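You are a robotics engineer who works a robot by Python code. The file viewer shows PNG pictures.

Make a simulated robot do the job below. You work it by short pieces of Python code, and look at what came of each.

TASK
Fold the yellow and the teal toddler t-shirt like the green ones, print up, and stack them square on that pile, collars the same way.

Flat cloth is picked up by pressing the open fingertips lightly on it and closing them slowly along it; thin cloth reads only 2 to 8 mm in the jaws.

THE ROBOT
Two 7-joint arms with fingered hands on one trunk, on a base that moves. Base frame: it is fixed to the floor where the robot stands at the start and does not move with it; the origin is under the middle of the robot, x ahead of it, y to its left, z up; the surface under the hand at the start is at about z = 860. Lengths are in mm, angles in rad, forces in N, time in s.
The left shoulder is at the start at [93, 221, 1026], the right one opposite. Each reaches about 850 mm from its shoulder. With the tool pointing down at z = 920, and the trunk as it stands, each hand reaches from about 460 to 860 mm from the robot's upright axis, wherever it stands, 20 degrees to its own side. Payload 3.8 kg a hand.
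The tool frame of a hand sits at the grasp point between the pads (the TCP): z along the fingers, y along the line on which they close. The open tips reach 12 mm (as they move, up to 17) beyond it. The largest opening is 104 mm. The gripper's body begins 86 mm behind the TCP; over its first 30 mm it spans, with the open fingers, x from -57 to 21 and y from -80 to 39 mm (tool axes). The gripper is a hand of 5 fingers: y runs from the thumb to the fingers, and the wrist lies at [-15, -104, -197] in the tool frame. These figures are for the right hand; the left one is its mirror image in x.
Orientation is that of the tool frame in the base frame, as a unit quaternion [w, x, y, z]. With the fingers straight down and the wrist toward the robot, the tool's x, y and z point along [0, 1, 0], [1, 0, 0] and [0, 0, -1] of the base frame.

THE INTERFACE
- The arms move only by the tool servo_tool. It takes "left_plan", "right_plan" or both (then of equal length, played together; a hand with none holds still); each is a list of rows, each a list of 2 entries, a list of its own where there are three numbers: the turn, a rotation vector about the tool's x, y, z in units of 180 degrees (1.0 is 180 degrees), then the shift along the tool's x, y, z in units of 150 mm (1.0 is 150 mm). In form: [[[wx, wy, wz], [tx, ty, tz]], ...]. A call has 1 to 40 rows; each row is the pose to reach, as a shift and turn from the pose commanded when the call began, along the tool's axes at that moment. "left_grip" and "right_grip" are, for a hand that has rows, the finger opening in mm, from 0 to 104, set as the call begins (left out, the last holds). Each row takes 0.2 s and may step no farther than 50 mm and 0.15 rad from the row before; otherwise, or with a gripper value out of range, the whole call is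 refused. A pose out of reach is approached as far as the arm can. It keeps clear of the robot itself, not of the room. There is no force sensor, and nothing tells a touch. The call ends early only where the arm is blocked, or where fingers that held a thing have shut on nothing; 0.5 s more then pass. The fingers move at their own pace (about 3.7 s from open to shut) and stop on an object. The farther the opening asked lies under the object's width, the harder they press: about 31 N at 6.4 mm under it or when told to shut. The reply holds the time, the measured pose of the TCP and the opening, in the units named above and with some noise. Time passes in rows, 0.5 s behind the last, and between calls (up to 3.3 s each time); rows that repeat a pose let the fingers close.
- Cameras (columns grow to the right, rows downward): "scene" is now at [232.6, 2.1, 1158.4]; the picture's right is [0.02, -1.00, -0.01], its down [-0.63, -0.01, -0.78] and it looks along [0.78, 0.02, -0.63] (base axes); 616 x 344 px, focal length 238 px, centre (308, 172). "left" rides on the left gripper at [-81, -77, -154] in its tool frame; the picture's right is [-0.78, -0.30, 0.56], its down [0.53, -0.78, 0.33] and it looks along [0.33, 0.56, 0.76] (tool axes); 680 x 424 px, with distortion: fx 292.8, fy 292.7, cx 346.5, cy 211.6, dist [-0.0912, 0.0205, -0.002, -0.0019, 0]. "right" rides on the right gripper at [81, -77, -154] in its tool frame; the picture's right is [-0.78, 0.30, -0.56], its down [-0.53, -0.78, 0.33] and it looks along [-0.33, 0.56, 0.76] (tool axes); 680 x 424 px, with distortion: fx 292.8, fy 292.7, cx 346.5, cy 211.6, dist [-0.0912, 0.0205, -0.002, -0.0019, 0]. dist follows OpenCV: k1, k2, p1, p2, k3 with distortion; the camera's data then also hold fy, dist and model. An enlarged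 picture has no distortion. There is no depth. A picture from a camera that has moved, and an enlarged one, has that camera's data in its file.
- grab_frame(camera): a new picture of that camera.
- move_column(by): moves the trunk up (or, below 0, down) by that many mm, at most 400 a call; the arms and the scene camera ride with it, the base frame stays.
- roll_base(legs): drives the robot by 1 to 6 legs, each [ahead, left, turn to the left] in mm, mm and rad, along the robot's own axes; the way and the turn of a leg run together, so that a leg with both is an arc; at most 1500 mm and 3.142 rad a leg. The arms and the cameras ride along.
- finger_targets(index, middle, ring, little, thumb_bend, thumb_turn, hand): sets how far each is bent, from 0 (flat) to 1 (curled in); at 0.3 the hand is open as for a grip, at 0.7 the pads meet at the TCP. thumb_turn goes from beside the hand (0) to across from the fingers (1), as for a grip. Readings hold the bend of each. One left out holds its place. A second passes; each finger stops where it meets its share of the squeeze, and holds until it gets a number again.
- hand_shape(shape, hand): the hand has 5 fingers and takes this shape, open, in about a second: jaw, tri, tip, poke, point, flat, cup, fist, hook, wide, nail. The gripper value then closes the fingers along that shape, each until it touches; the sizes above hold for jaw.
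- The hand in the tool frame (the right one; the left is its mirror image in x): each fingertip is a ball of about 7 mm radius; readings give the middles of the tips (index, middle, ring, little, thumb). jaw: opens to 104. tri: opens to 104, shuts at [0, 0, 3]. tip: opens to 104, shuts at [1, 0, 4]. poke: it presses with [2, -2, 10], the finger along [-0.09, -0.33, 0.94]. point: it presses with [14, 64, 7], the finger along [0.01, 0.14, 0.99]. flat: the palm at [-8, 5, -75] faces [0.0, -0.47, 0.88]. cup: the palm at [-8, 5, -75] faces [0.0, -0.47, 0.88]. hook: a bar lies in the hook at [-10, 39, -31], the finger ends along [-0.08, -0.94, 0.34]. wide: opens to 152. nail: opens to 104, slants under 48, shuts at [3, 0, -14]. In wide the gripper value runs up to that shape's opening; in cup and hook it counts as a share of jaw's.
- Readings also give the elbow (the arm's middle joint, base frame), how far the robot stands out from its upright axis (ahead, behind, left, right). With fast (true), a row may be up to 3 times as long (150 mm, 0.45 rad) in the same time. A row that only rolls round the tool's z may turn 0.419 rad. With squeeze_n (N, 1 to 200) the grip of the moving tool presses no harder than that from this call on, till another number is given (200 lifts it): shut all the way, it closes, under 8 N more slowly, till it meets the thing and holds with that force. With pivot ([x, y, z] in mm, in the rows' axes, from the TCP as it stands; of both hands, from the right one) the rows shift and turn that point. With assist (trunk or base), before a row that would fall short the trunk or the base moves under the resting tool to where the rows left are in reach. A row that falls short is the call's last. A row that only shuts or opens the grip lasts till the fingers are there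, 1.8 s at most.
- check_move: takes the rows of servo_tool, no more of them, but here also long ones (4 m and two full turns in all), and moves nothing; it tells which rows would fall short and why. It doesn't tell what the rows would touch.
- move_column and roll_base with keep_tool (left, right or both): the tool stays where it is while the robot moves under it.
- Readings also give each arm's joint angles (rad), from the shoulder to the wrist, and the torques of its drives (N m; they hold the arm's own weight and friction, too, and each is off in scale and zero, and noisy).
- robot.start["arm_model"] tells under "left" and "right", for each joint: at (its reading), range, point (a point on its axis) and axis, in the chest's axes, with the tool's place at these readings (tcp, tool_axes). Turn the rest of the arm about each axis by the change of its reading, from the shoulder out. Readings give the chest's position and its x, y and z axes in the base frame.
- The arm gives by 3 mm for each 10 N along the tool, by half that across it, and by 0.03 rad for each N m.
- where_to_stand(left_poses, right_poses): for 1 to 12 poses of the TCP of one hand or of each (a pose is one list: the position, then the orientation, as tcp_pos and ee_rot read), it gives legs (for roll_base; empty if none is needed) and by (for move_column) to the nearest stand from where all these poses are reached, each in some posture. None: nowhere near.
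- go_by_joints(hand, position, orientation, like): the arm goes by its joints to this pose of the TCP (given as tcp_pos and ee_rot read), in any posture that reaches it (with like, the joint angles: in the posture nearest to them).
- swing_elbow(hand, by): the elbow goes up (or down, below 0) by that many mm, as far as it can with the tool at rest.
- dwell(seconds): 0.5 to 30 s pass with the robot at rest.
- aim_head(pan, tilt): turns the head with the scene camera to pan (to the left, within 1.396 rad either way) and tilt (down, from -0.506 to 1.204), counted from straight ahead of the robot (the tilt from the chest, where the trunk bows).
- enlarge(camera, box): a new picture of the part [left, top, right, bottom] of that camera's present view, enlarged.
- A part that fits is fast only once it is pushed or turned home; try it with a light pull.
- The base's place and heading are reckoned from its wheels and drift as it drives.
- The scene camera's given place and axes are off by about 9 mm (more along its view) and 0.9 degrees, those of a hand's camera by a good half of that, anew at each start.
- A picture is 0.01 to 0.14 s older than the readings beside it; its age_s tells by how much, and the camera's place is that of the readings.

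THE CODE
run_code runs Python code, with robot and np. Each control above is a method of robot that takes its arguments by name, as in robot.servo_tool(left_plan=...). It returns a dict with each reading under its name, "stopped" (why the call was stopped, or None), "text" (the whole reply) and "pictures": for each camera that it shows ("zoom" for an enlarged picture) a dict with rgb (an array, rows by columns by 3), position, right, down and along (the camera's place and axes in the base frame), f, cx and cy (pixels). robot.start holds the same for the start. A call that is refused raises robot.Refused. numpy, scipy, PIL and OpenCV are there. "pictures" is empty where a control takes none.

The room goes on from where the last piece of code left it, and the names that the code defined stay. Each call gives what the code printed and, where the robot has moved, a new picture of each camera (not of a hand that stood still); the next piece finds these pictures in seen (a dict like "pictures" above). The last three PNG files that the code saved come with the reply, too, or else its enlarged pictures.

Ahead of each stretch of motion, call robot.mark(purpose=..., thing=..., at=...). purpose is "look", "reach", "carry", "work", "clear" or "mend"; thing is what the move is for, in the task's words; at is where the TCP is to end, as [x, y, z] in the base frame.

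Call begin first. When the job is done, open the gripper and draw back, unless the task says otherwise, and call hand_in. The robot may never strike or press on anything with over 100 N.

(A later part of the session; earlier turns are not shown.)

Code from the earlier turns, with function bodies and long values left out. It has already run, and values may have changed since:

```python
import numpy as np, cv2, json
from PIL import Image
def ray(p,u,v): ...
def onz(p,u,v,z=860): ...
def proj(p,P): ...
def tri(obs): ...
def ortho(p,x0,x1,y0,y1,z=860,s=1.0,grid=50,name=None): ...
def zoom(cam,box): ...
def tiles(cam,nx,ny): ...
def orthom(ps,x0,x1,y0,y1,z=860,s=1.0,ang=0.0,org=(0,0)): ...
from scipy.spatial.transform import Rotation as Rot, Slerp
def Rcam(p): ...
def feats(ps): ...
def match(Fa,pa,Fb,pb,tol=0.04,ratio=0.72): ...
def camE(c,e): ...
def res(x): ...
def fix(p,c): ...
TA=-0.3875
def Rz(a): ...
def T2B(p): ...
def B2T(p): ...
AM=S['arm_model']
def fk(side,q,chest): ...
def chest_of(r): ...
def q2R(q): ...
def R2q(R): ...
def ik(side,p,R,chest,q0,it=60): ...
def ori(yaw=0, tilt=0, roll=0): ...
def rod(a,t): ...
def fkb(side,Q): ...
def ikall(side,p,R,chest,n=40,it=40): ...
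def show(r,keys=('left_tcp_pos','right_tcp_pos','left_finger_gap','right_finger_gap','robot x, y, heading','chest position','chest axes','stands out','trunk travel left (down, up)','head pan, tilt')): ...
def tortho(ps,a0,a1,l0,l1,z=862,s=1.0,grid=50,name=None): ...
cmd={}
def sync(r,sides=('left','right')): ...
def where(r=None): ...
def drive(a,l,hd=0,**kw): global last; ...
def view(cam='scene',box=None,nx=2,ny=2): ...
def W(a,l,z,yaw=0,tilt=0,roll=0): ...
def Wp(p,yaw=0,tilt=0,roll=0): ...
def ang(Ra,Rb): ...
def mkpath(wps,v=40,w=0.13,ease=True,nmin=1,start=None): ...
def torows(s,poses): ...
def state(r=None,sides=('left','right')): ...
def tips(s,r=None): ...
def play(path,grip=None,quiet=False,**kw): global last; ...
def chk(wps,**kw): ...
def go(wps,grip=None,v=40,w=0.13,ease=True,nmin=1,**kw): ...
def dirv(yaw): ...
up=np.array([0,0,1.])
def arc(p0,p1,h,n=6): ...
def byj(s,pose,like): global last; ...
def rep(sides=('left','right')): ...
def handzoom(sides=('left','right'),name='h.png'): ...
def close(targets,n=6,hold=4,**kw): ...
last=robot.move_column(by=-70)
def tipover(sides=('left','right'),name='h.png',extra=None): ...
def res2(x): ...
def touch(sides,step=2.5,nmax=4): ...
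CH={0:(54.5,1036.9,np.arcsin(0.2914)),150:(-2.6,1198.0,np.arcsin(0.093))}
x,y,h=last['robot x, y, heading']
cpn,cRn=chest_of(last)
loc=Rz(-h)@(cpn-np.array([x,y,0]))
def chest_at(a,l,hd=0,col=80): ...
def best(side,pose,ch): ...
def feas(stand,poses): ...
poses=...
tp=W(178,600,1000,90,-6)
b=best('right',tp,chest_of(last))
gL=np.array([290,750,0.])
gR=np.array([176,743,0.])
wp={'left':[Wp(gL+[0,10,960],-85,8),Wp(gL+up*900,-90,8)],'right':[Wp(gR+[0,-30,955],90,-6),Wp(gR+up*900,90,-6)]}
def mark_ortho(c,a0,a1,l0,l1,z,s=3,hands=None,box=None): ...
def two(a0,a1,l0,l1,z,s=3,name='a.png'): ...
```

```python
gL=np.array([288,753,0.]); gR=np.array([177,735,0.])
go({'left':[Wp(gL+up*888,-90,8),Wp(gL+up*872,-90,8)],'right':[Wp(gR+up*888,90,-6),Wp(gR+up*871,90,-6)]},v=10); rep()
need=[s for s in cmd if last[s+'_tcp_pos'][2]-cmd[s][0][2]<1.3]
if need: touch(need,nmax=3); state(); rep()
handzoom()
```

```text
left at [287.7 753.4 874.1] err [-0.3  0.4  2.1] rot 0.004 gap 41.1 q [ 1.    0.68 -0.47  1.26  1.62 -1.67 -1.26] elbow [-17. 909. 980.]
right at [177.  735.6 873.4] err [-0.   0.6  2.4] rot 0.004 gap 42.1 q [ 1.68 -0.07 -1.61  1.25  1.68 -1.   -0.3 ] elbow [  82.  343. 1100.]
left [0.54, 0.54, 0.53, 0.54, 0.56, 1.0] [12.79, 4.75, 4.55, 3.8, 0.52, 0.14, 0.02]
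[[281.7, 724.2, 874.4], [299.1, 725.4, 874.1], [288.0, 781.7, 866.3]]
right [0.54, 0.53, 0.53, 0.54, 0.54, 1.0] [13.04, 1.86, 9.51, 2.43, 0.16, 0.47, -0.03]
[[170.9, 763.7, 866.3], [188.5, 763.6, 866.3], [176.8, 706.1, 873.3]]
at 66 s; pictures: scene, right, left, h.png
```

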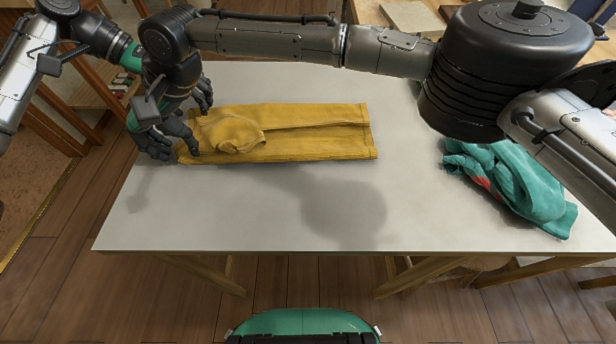

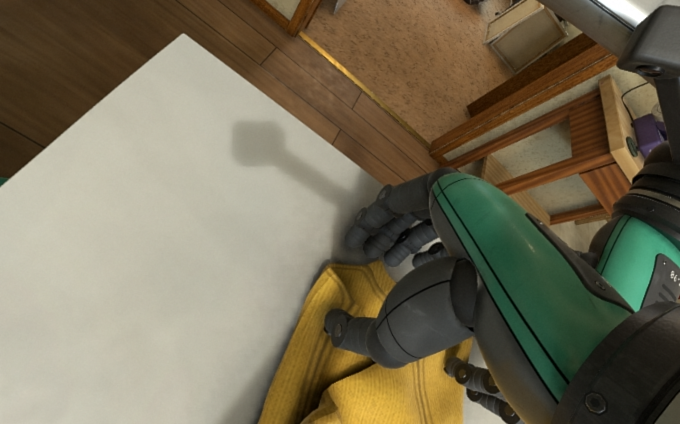

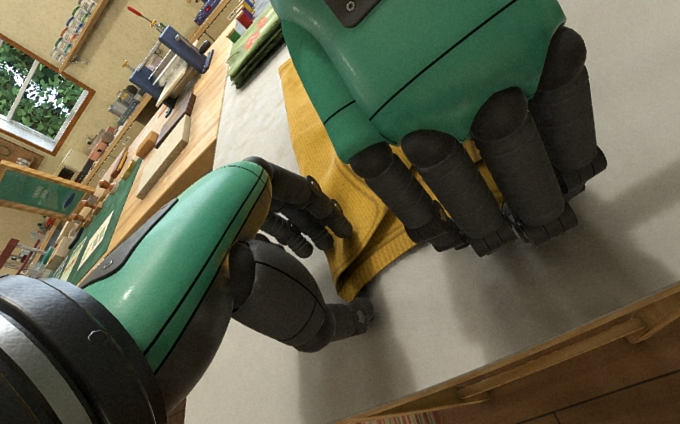

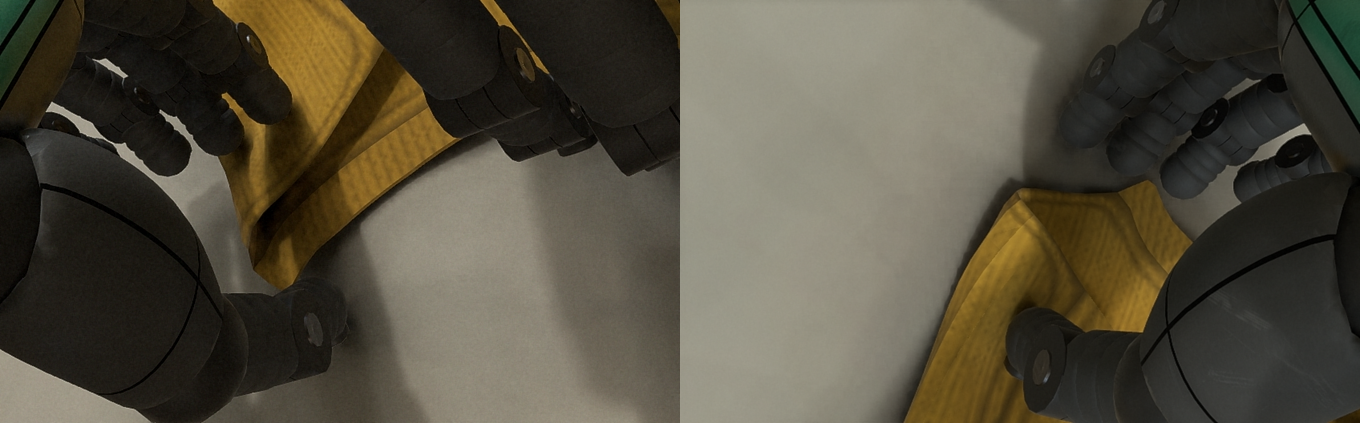

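```python
gL2=gL+[0,-17,0]; gR2=gR+[0,-17,0]
close({'left':Wp(gL2+up*871.5,-90,11),'right':Wp(gR2+up*870.5,90,-8)},n=7,hold=4); rep(); handzoom()
wl=[W(288,733,895,-90,8),W(288,700,950,-90,0),W(288,635,995,-90,-12)]
wr=[W(177,717,890,90,-5),W(177,688,940,90,2),W(177,628,982,90,13)]
r=chk({'left':wl,'right':wr})
```

```text
left at [288.4 736.3 873. ] err [0.4 0.3 1.5] rot 0.004 gap 0.0 q [ 0.98  0.66 -0.45  1.27  1.64 -1.65 -1.26] elbow [-17. 904. 973.]
right at [177.5 717.6 872.4] err [ 0.5 -0.4  1.9] rot 0.005 gap 0.0 q [ 1.69 -0.03 -1.62  1.29  1.67 -1.02 -0.3 ] elbow [  84.  331. 1102.]
left [0.69, 0.71, 0.72, 0.72, 0.7, 1.0] [12.18, 4.34, 4.41, 3.53, 0.39, 0.11, -0.03]
[[281.9, 731.5, 868.7], [295.9, 732.4, 869.7], [288.9, 742.9, 867.7]]
right [0.7, 0.71, 0.72, 0.72, 0.71, 1.0] [12.98, 1.37, 9.41, 2.16, 0.21, 0.42, 0.02]
[[171.4, 718.6, 868.5], [187.5, 718.3, 866.7], [178.8, 707.7, 870.8]]
6 rows: every row is in reach
left fingertips at the last pose, as now bent (base frame): [[818.0, 275.0, 989.0], [831.0, 270.0, 990.0], [850.0, 265.0, 995.0], [863.0, 256.0, 1006.0], [828.0, 283.0, 994.0]]
right fingertips at the last pose, as now bent (base frame): [[714.0, 314.0, 978.0], [731.0, 308.0, 978.0], [745.0, 299.0, 982.0], [757.0, 293.0, 994.0], [718.0, 303.0, 977.0]]
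at 69 s; pictures: scene, right, left, h.png
```

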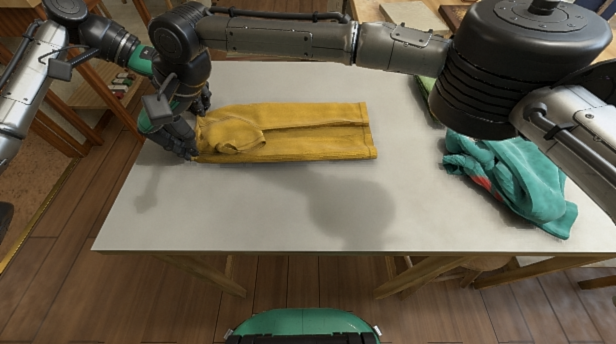

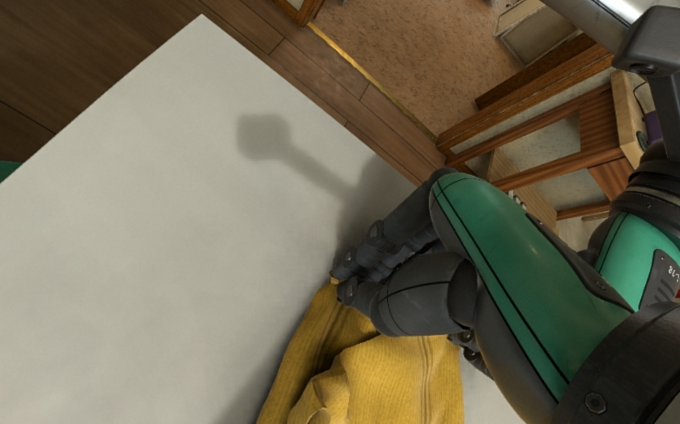

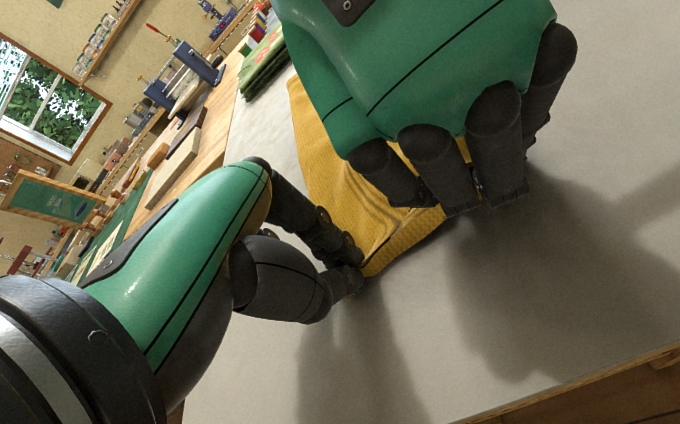

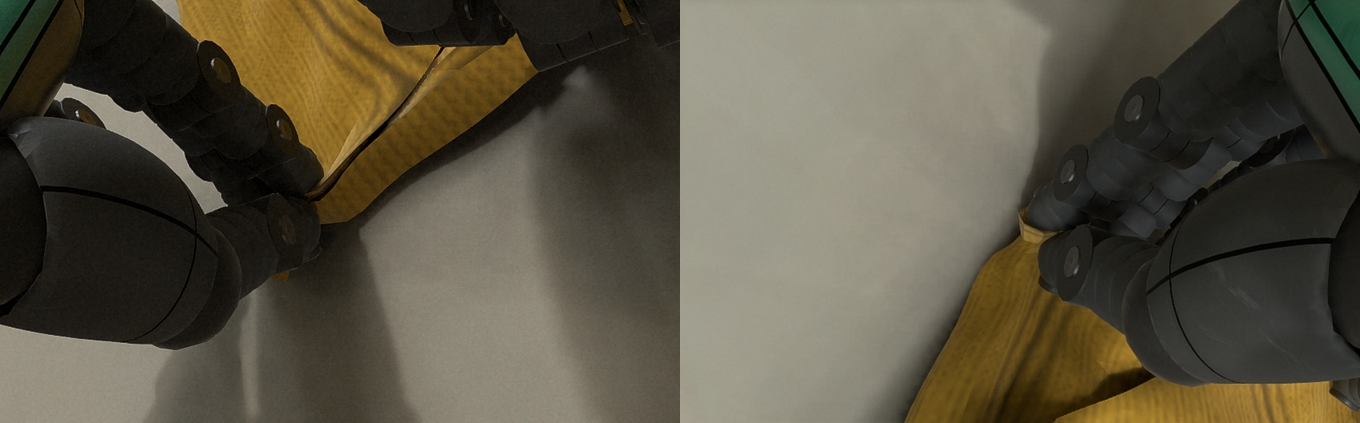

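```python
robot.mark(purpose='work',thing='yellow t-shirt, fold in half',at=list(T2B([288,400,895])))
go({'left':wl,'right':wr},v=20,w=0.09)
Image.fromarray(zoom('scene',[140,10,420,180])['rgb']).save('a.png'); handzoom()
```

```text
left at [287.9 635.7 995. ] err [-0.1  0.7  0. ] rot 0.005 gap 0.0 q [ 1.44  0.47 -0.79  1.36  1.47 -1.81 -0.79] elbow [  55.  851. 1057.]
right at [177.  628.1 982.4] err [-0.   0.1  0.4] rot 0.004 gap 0.0 q [ 1.64  0.48 -1.37  1.76  1.81 -0.92 -0.39] elbow [  64.  183. 1098.]
at 72 s; pictures: scene, right, left, a.png, h.png
```

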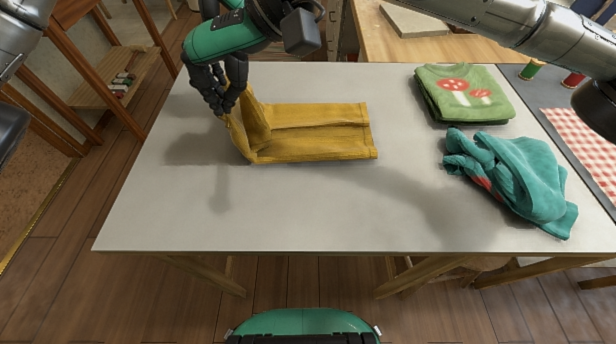

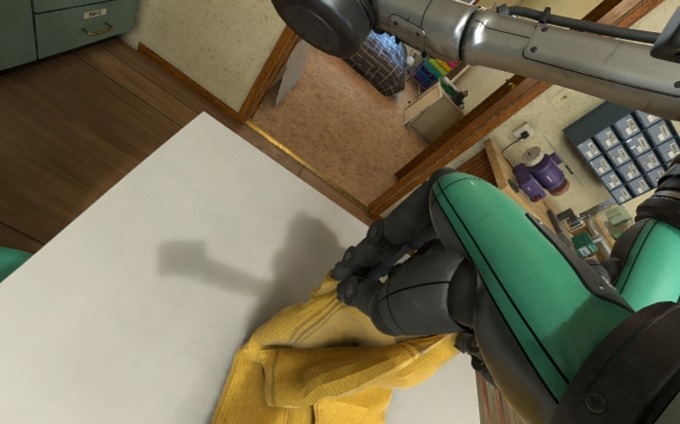

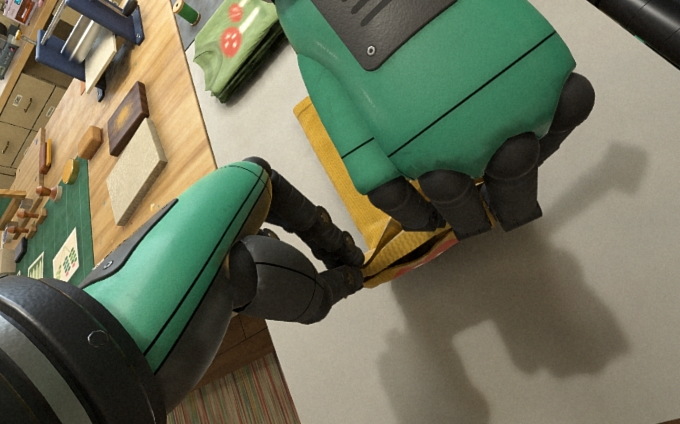

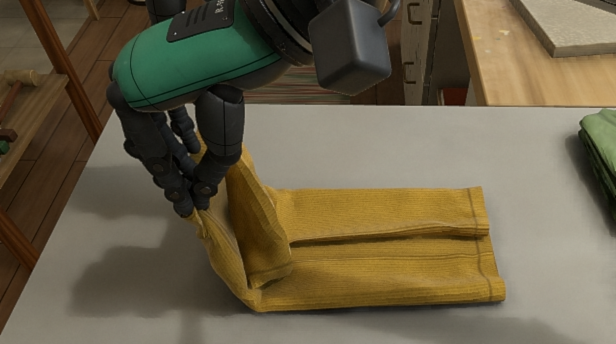

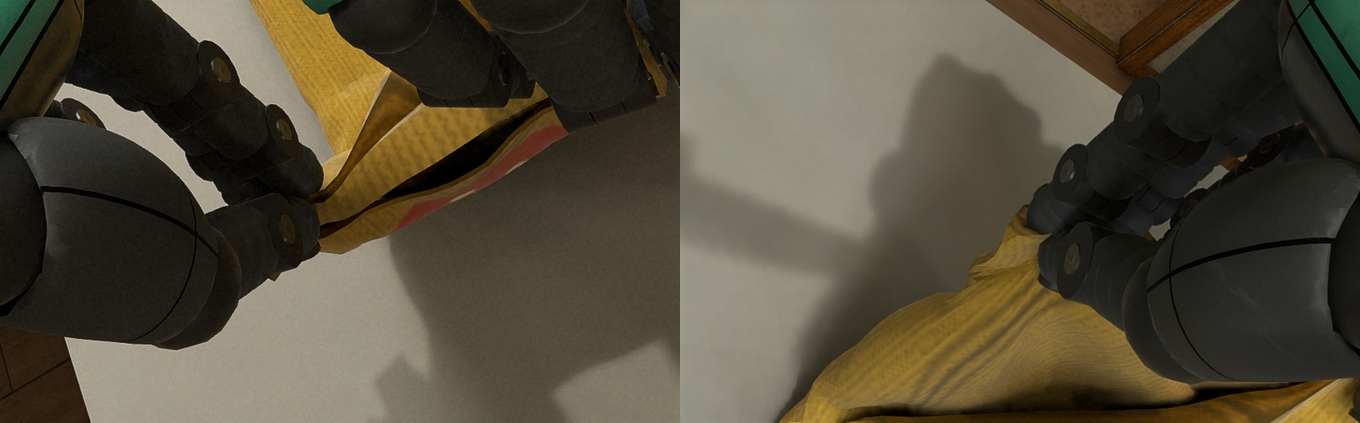

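```python
go({'left':[W(288,615,1010,-90,-16)],'right':[W(177,610,996,90,17)]},v=15,w=0.09,quiet=True)
drive(-268,395,0); state()
Image.fromarray(zoom('scene',[100,10,380,180])['rgb']).save('a.png')
V=view(box=[60,60,400,260]); tortho(V,100,400,300,750,z=866,s=2,name='t.png')
```

```text
stand [-271.7  398.9    0.2] None
left at [ 288.7  500.1 1009.4] err [0. 0. 0.] rot 0.0 gap 0.0 q [ 1.52  0.41 -0.87  1.31  1.45 -1.83 -0.74] elbow [  66.  716. 1076.]
right at [178.  494.3 996.6] err [0. 0. 0.] rot 0.0 gap 0.0 q [ 1.62  0.57 -1.33  1.8   1.88 -0.89 -0.45] elbow [  54.   44. 1094.]
at 75 s; pictures: scene, right, left, a.png, t.png
```

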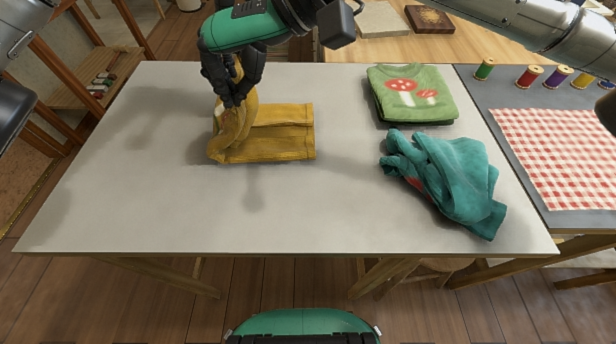

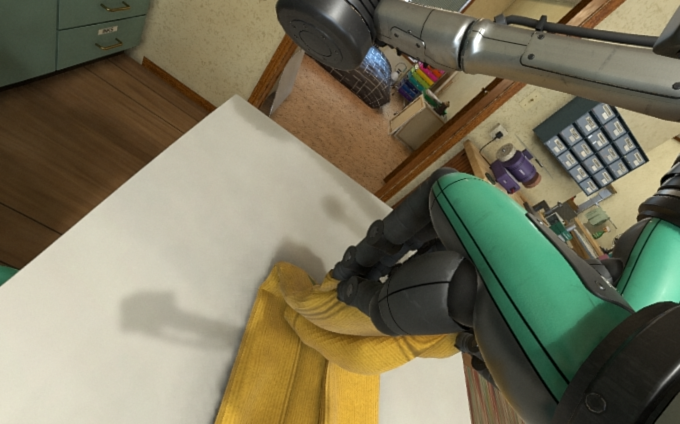

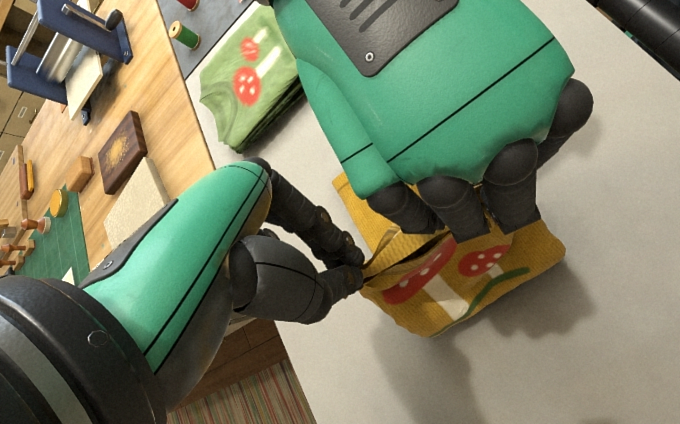

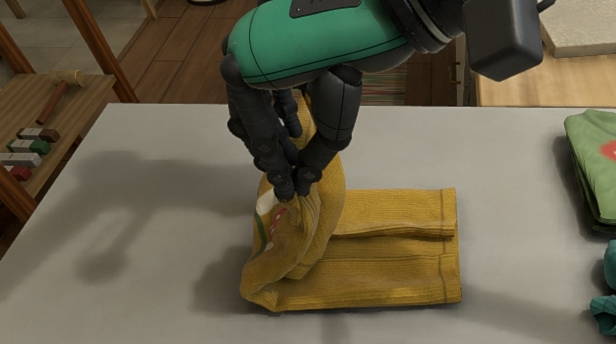

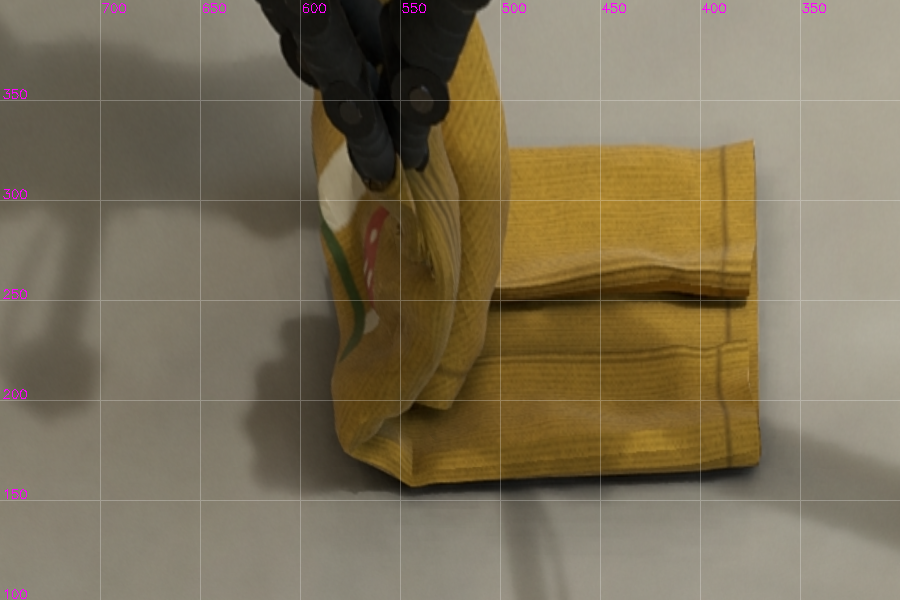

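```python
wl=[W(290,455,985,-90,-26),W(292,418,940,-90,-36),W(293,400,893,-90,-42)]
wr=[W(179,452,975,90,25),W(181,418,935,90,33),W(182,401,891,90,38)]
r=chk({'left':wl,'right':wr})
if 'every row' in r['text']:
    go({'left':wl,'right':wr},v=18,w=0.09)
    V=view(box=[150,60,400,220]); tortho(V,100,400,300,650,z=876,s=2.5,name='t.png')
    two(130,350,330,600,876,s=2.3); handzoom()
```

```text
6 rows: every row is in reach
left fingertips at the last pose, as now bent (base frame): [[734.0, 58.0, 887.0], [747.0, 52.0, 888.0], [765.0, 44.0, 893.0], [776.0, 31.0, 901.0], [742.0, 62.0, 896.0]]
right fingertips at the last pose, as now bent (base frame): [[632.0, 101.0, 888.0], [649.0, 97.0, 888.0], [663.0, 87.0, 890.0], [673.0, 76.0, 901.0], [636.0, 93.0, 883.0]]
left at [292.3 399.2 893.4] err [-0.7 -0.8  0.4] rot 0.003 gap 0.0 q [ 1.61 -0.02 -1.35  0.91  1.27 -1.73 -0.67] elbow [  82.  584. 1087.]
right at [181.2 400.4 890.5] err [-0.8 -0.6 -0.5] rot 0.001 gap 0.0 q [ 1.01  0.87 -1.08  1.83  2.29 -0.77 -1.27] elbow [-42. -31. 991.]
at 79 s; pictures: scene, right, left, t.png, a.png, h.png
```

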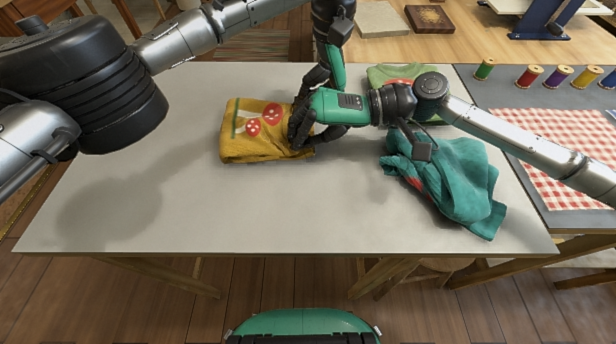

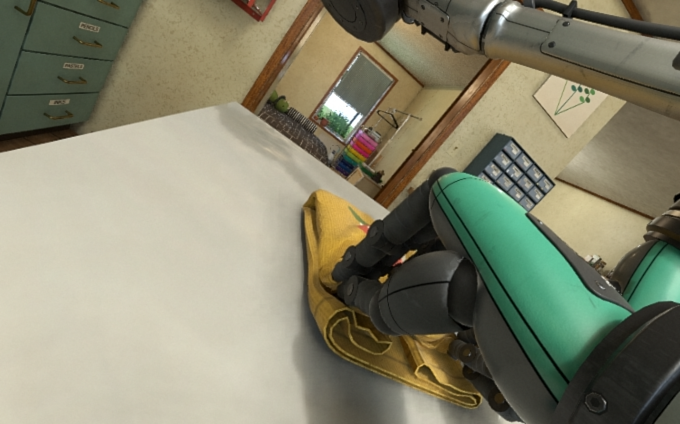

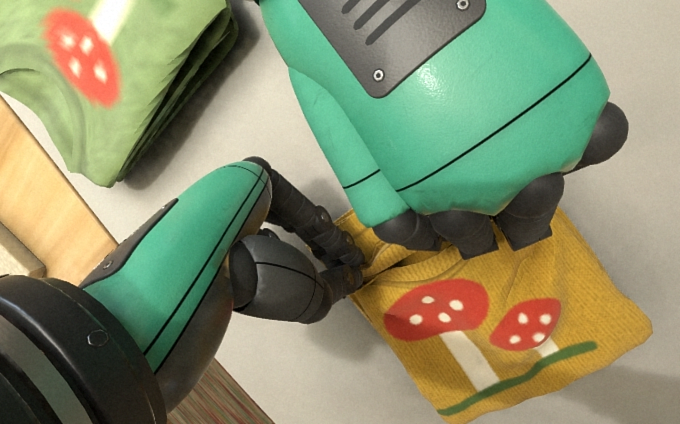

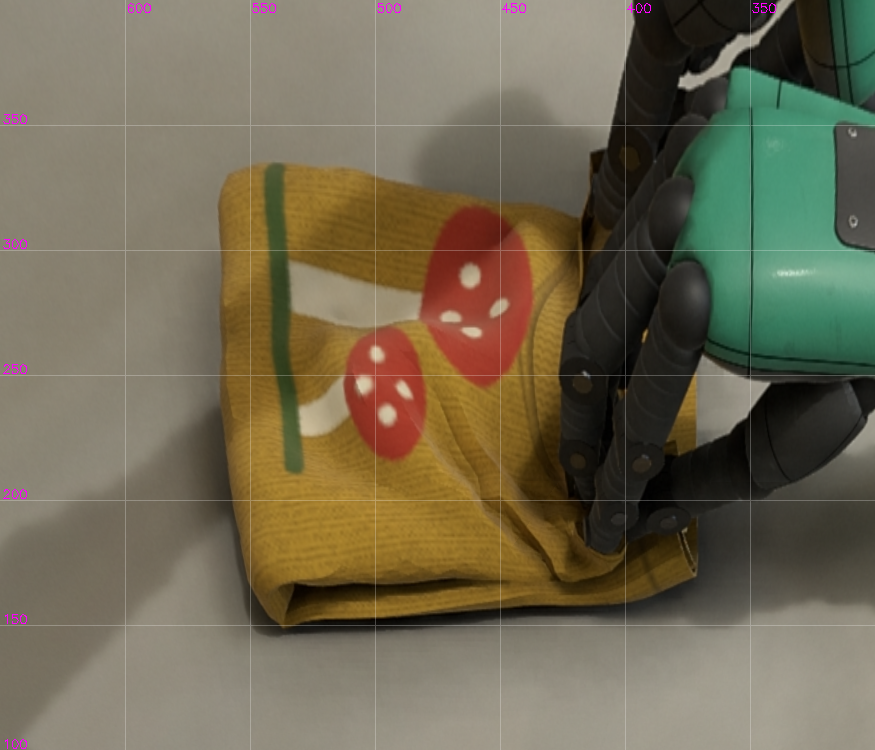

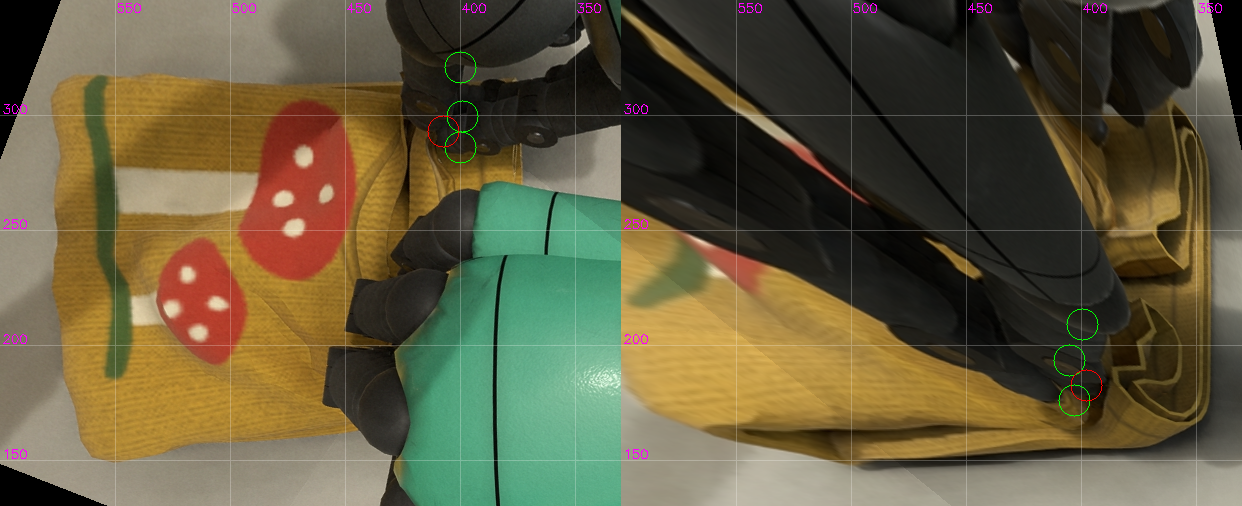

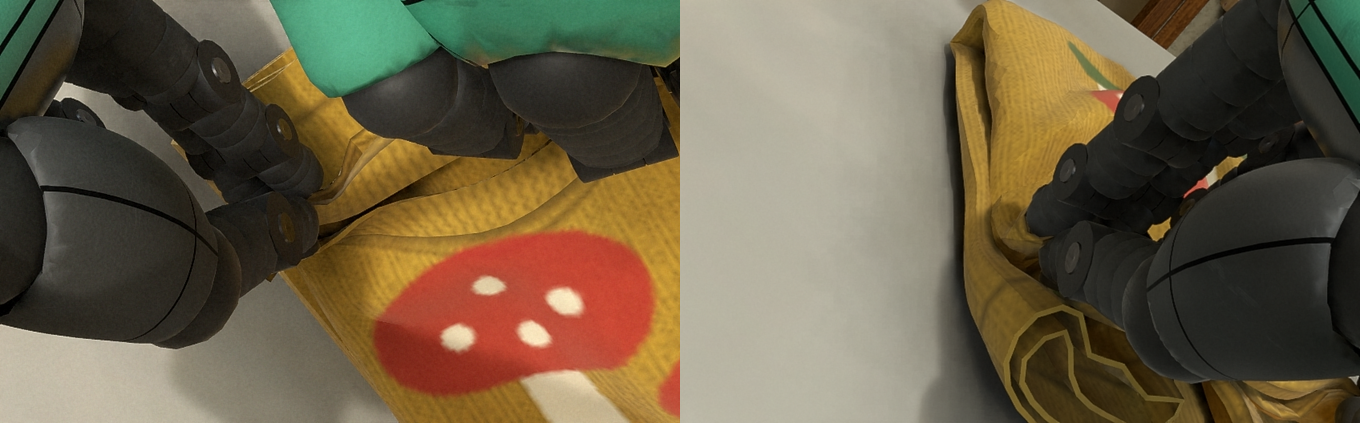

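```python
go({'left':[W(294,390,897,-90,-42)],'right':[W(178,390,898,90,38)]},v=5,ease=False,quiet=True)
robot.mark(purpose='clear',thing='yellow t-shirt',at=list(T2B([294,365,912])))
go({'left':[W(294,387,902,-90,-42),W(294,372,909,-90,-40)],'right':[W(178,387,903,90,38),W(178,372,909,90,35)]},grip=26,v=3.5,ease=False,nmin=6)
Image.fromarray(zoom('scene',[200,70,380,175])['rgb']).save('a.png'); handzoom()
```

```text
left at [293.4 370.9 909.1] err [-0.6 -1.1  0.1] rot 0.002 gap 26.8 q [ 1.71 -0.1  -1.48  0.79  1.45 -1.66 -0.68] elbow [  80.  560. 1114.]
right at [176.8 371.5 908.2] err [-1.2 -0.5 -0.8] rot 0.003 gap 26.3 q [ 1.04  0.96 -1.06  1.88  2.29 -0.82 -1.21] elbow [ -53.  -48. 1010.]
at 82 s; pictures: scene, right, left, a.png, h.png
```

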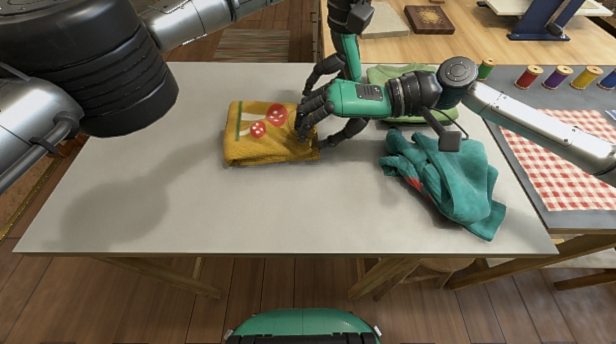

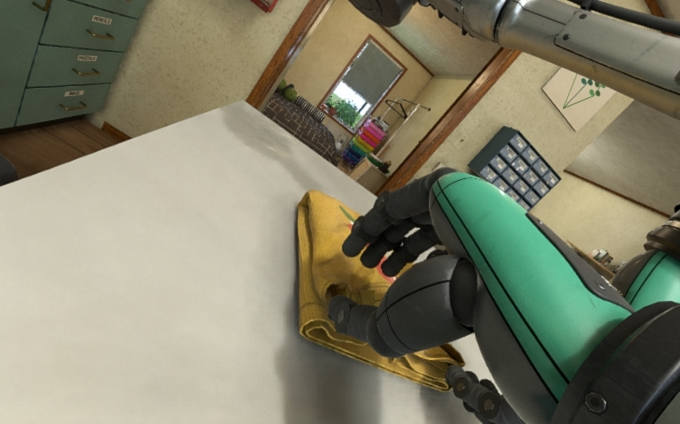

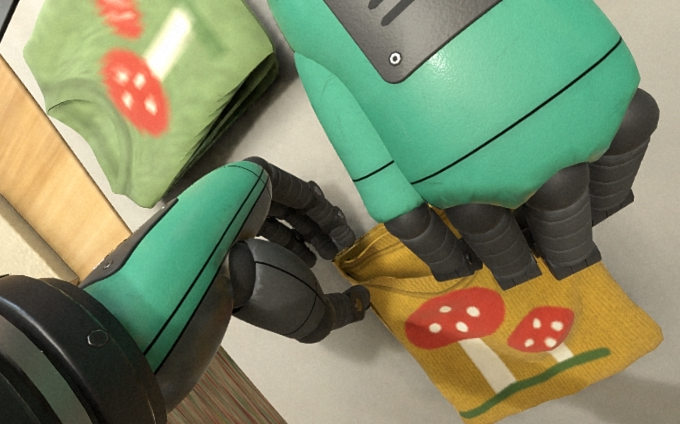

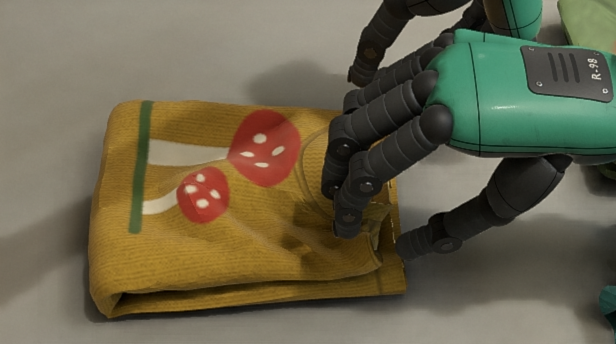

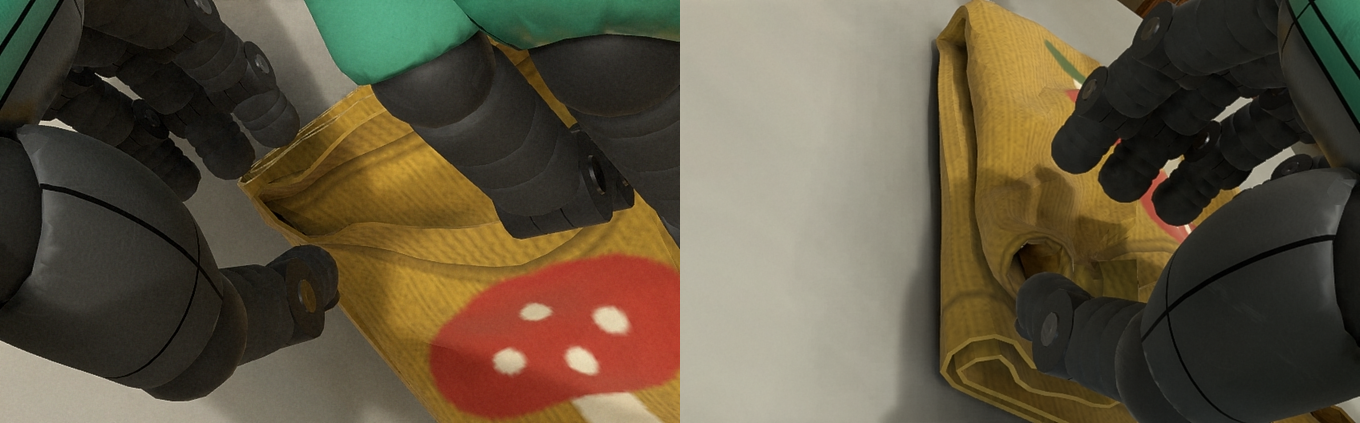

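```python
robot.mark(purpose='reach',thing='folded yellow t-shirt',at=list(T2B([295,580,990])))
wp={'left':[W(296,375,950,-90,-30),W(298,480,1000,-90,-8),W(295,600,990,-90,8)],'right':[W(176,370,950,85,25),W(150,390,1000,50,10),W(140,420,1010,20,8)]}
r=chk(wp)
if 'every row' in r['text']: go(wp,v=35,grip=50)
V=view(box=[150,60,480,220]); tortho(V,100,500,50,650,z=880,s=2,name='t.png')
Image.fromarray(zoom('scene',[200,80,350,175])['rgb']).save('h.png')
two(110,370,330,620,880,s=2.3)
```

```text
13 rows: every row is in reach
left fingertips at the last pose, as now bent (base frame): [[803.0, 222.0, 989.0], [819.0, 216.0, 989.0], [834.0, 210.0, 993.0], [848.0, 203.0, 1006.0], [824.0, 258.0, 985.0]]
right fingertips at the last pose, as now bent (base frame): [[625.0, 136.0, 1008.0], [625.0, 119.0, 1008.0], [625.0, 103.0, 1012.0], [623.0, 87.0, 1024.0], [584.0, 132.0, 1003.0]]
left at [294.5 599.8 990.6] err [-0.5 -0.2  0.6] rot 0.005 gap 48.1 q [ 1.49  0.83 -1.    1.3   2.01 -1.54 -1.1 ] elbow [   5.  818. 1079.]
right at [ 139.1  420.5 1009.3] err [-0.9  0.5 -0.7] rot 0.002 gap 48.4 q [ 1.8   0.6  -1.36  2.33  0.99 -1.55  1.36] elbow [  51.   36. 1139.]
at 85 s; pictures: scene, right, left, t.png, h.png, a.png
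```

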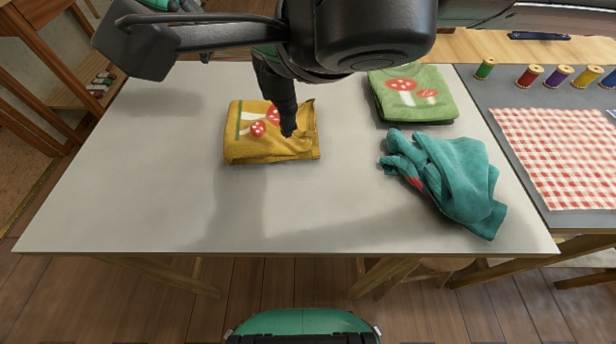

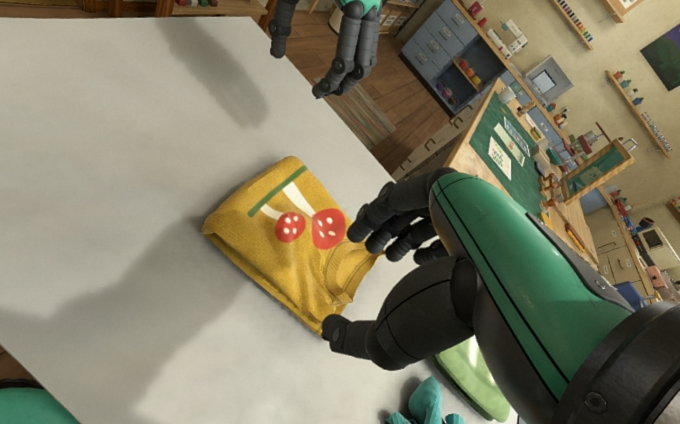

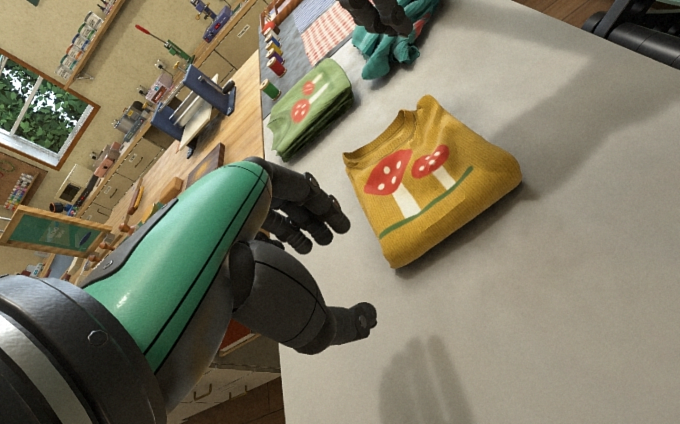

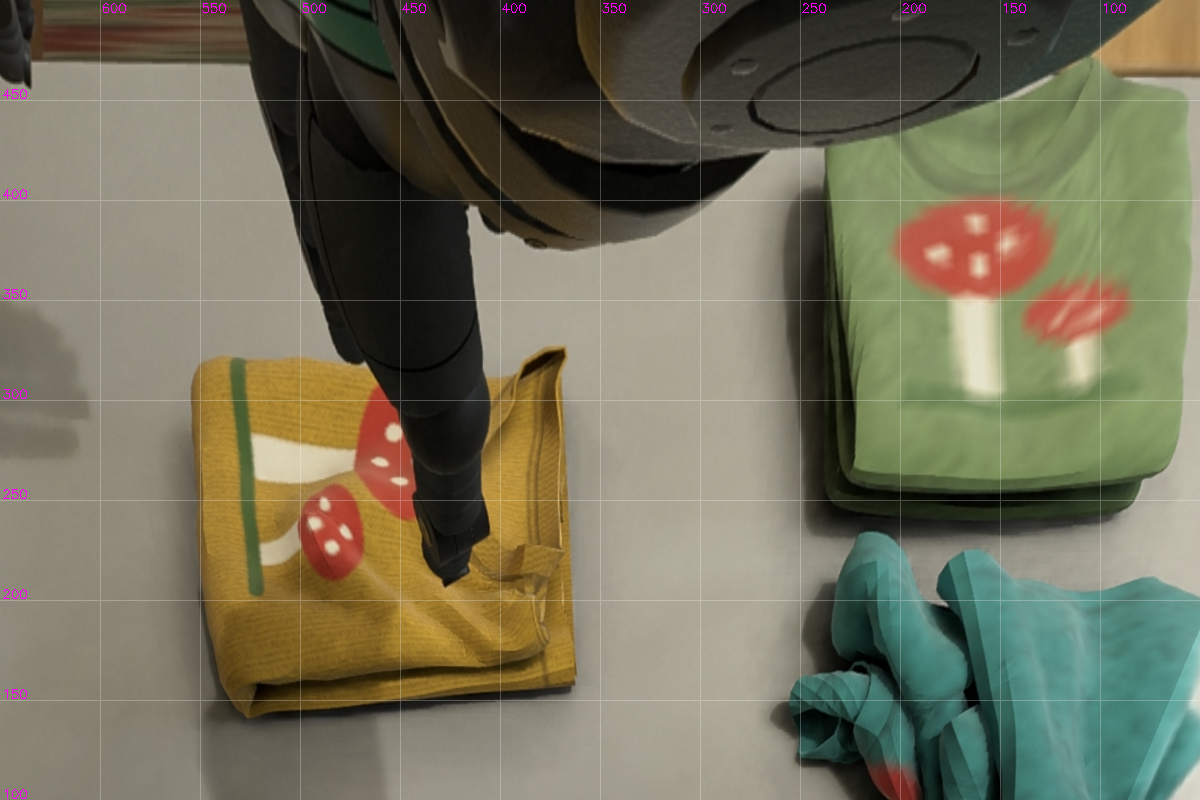

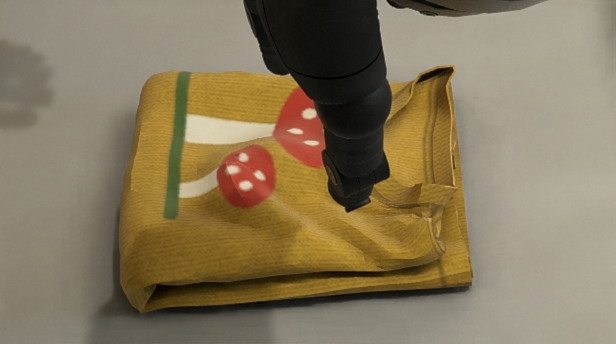

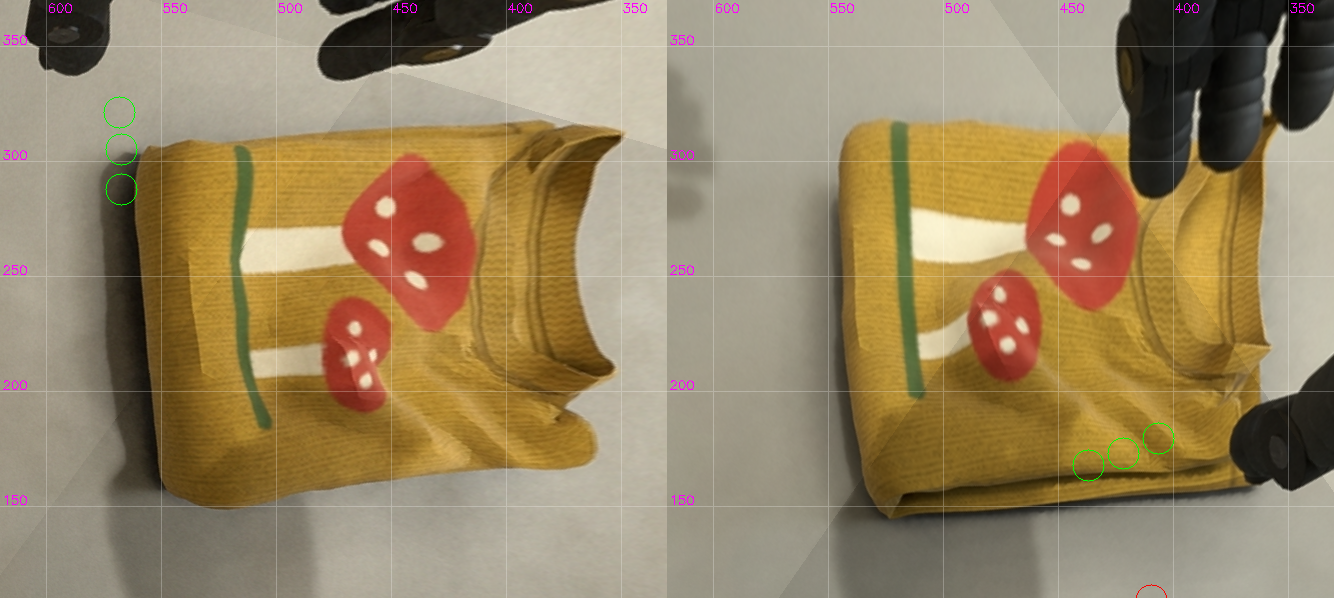

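```python
VS=view(box=[150,60,480,220])[0]; VL=view('left')[0]; VR=view('right')[0]
def t3(z,*obs):
    A=np.zeros((3,3));b=np.zeros(3)
    for p,a,l in obs:
        o=p['position']; d=T2B([a,l,z])-o; d/=np.linalg.norm(d); M=np.eye(3)-np.outer(d,d); A+=M;b+=M@o
    return B2T(np.linalg.solve(A,b)).round(1)
print('dot',t3(880,(VS,284,453),(VL,280,452),(VR,281,445)))
print('small dot',t3(880,(VS,226,485),(VL,204.5,461),(VR,220,473)))
print('line near end',t3(880,(VS,202,522),(VL,184,505),(VR,197,512)))
print('line far end',t3(880,(VS,320,531),(VL,305,515),(VR,316,519)))
for tl,tr in [(15,15),(30,15),(35,25),(35,35)]:
    poses=[('left',W(288,535,880,-90,tl)),('right',W(170,505,880,0,tr)),('left',W(275,215,915,0,tl)),('right',W(300,95,915,90,tr))]
    print(tl,tr)
    for st in [(-272,399,0,80),(-320,399,0,80),(-300,250,0,80),(-340,200,0,80),(-300,160,0,80)]: feas(st,poses)
```

```text
dot [280.7 449.6 880.6]
small dot [205.6 476.8 899.6]
line near end [186.8 513.7 895. ]
line far end [301.6 521.7 893. ]
15 15
(-272, 399, 0, 80)  0.65  0.41  0.28  0.45
(-320, 399, 0, 80)  0.69  0.46  0.22   -- 
(-300, 250, 0, 80)  0.42   --   0.66  0.62
(-340, 200, 0, 80)   --    --   0.76  0.56
(-300, 160, 0, 80)   --    --   0.55  0.75
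30 15
(-272, 399, 0, 80)  0.69  0.37  0.29  0.23
(-320, 399, 0, 80)  0.57  0.48  0.27   -- 
(-300, 250, 0, 80)  0.32   --   0.55  0.59
(-340, 200, 0, 80)   --    --   0.67  0.51
(-300, 160, 0, 80)   --    --   0.45  0.67
35 25
(-272, 399, 0, 80)  0.63  0.33  0.29  0.30
(-320, 399, 0, 80)  0.54  0.44  0.27   -- 
(-300, 250, 0, 80)   --    --   0.53  0.58
(-340, 200, 0, 80)   --    --   0.48  0.55
(-300, 160, 0, 80)   --    --   0.43  0.70
35 35
(-272, 399, 0, 80)  0.54  0.12  0.29  0.28
(-320, 399, 0, 80)  0.58  0.32  0.26   -- 
(-300, 250, 0, 80)   --    --   0.55  0.53
(-340, 200, 0, 80)   --    --   0.65  0.47
(-300, 160, 0, 80)   --    --   0.43  0.69
at 85 s; pictures: 335_zoom.png, 336_zoom.png, 337_zoom.png
```

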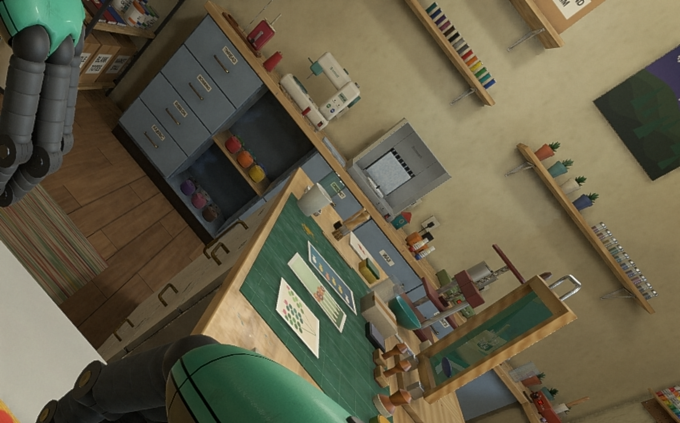

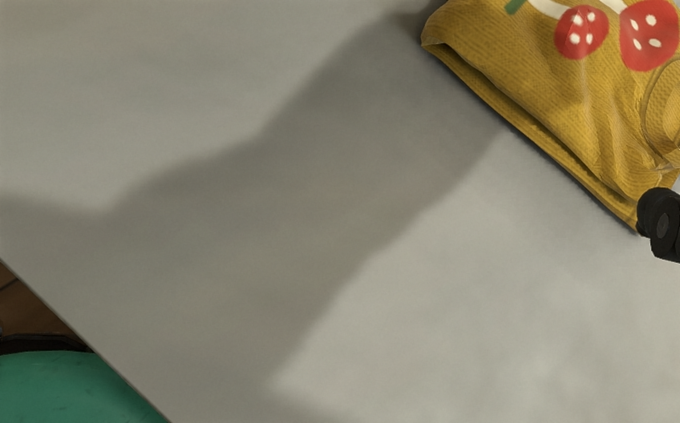

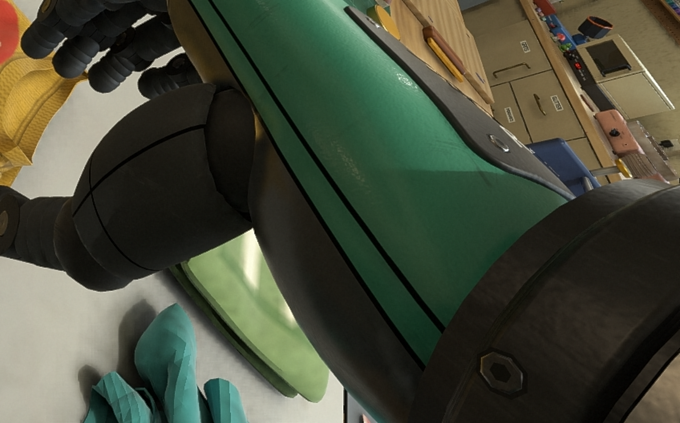

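```python
def pose_from_fingers(F,yaw,gap,tilt):
    R=ori(yaw,tilt); return Wp(np.array(F,float)-R@np.array([0,gap/2+7,4.]),yaw,tilt)
def tilt_for(gap,dh,tmax=35): return min(tmax,np.degrees(np.arcsin(min(1,(dh+1)/(gap+14)))))
FL=np.array([285,522,884.]); FR=np.array([190,503,883.])
g0=40; t0_=tilt_for(g0,16)
pl=pose_from_fingers(FL,-90,g0,t0_); pr=pose_from_fingers(FR,0,g0,t0_)
def lift(p,dz): return (p[0]+up*dz,p[1])
wp={'left':[lift(pl,60),lift(pl,22)],'right':[lift(pr,70),lift(pr,22)]}
r=chk(wp)
robot.mark(purpose='reach',thing='folded yellow t-shirt',at=list(pl[0]))
if 'every row' in r['text']: go(wp,v=25,grip=g0)
two(110,370,400,620,876,s=3)
```

```text
6 rows: every row is in reach
left fingertips at the last pose, as now bent (base frame): [[771.0, 169.0, 908.0], [786.0, 162.0, 908.0], [802.0, 157.0, 912.0], [817.0, 152.0, 924.0], [800.0, 224.0, 888.0]]
right fingertips at the last pose, as now bent (base frame): [[689.0, 193.0, 906.0], [683.0, 177.0, 906.0], [677.0, 162.0, 909.0], [668.0, 148.0, 922.0], [630.0, 211.0, 886.0]]
left at [284.9 548.3 900.9] err [-0.1 -0.6 -0.4] rot 0.005 gap 38.7 q [ 1.22  0.81 -0.96  1.36  2.07 -1.32 -1.22] elbow [ -10.  814. 1026.]
right at [162.1 502.3 899.8] err [-1.  -0.7 -0.5] rot 0.006 gap 39.3 q [ 1.69  0.12 -1.74  2.03  0.54 -1.78  1.88] elbow [  86.  171. 1100.]
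at 87 s; pictures: scene, right, left, a.png
```

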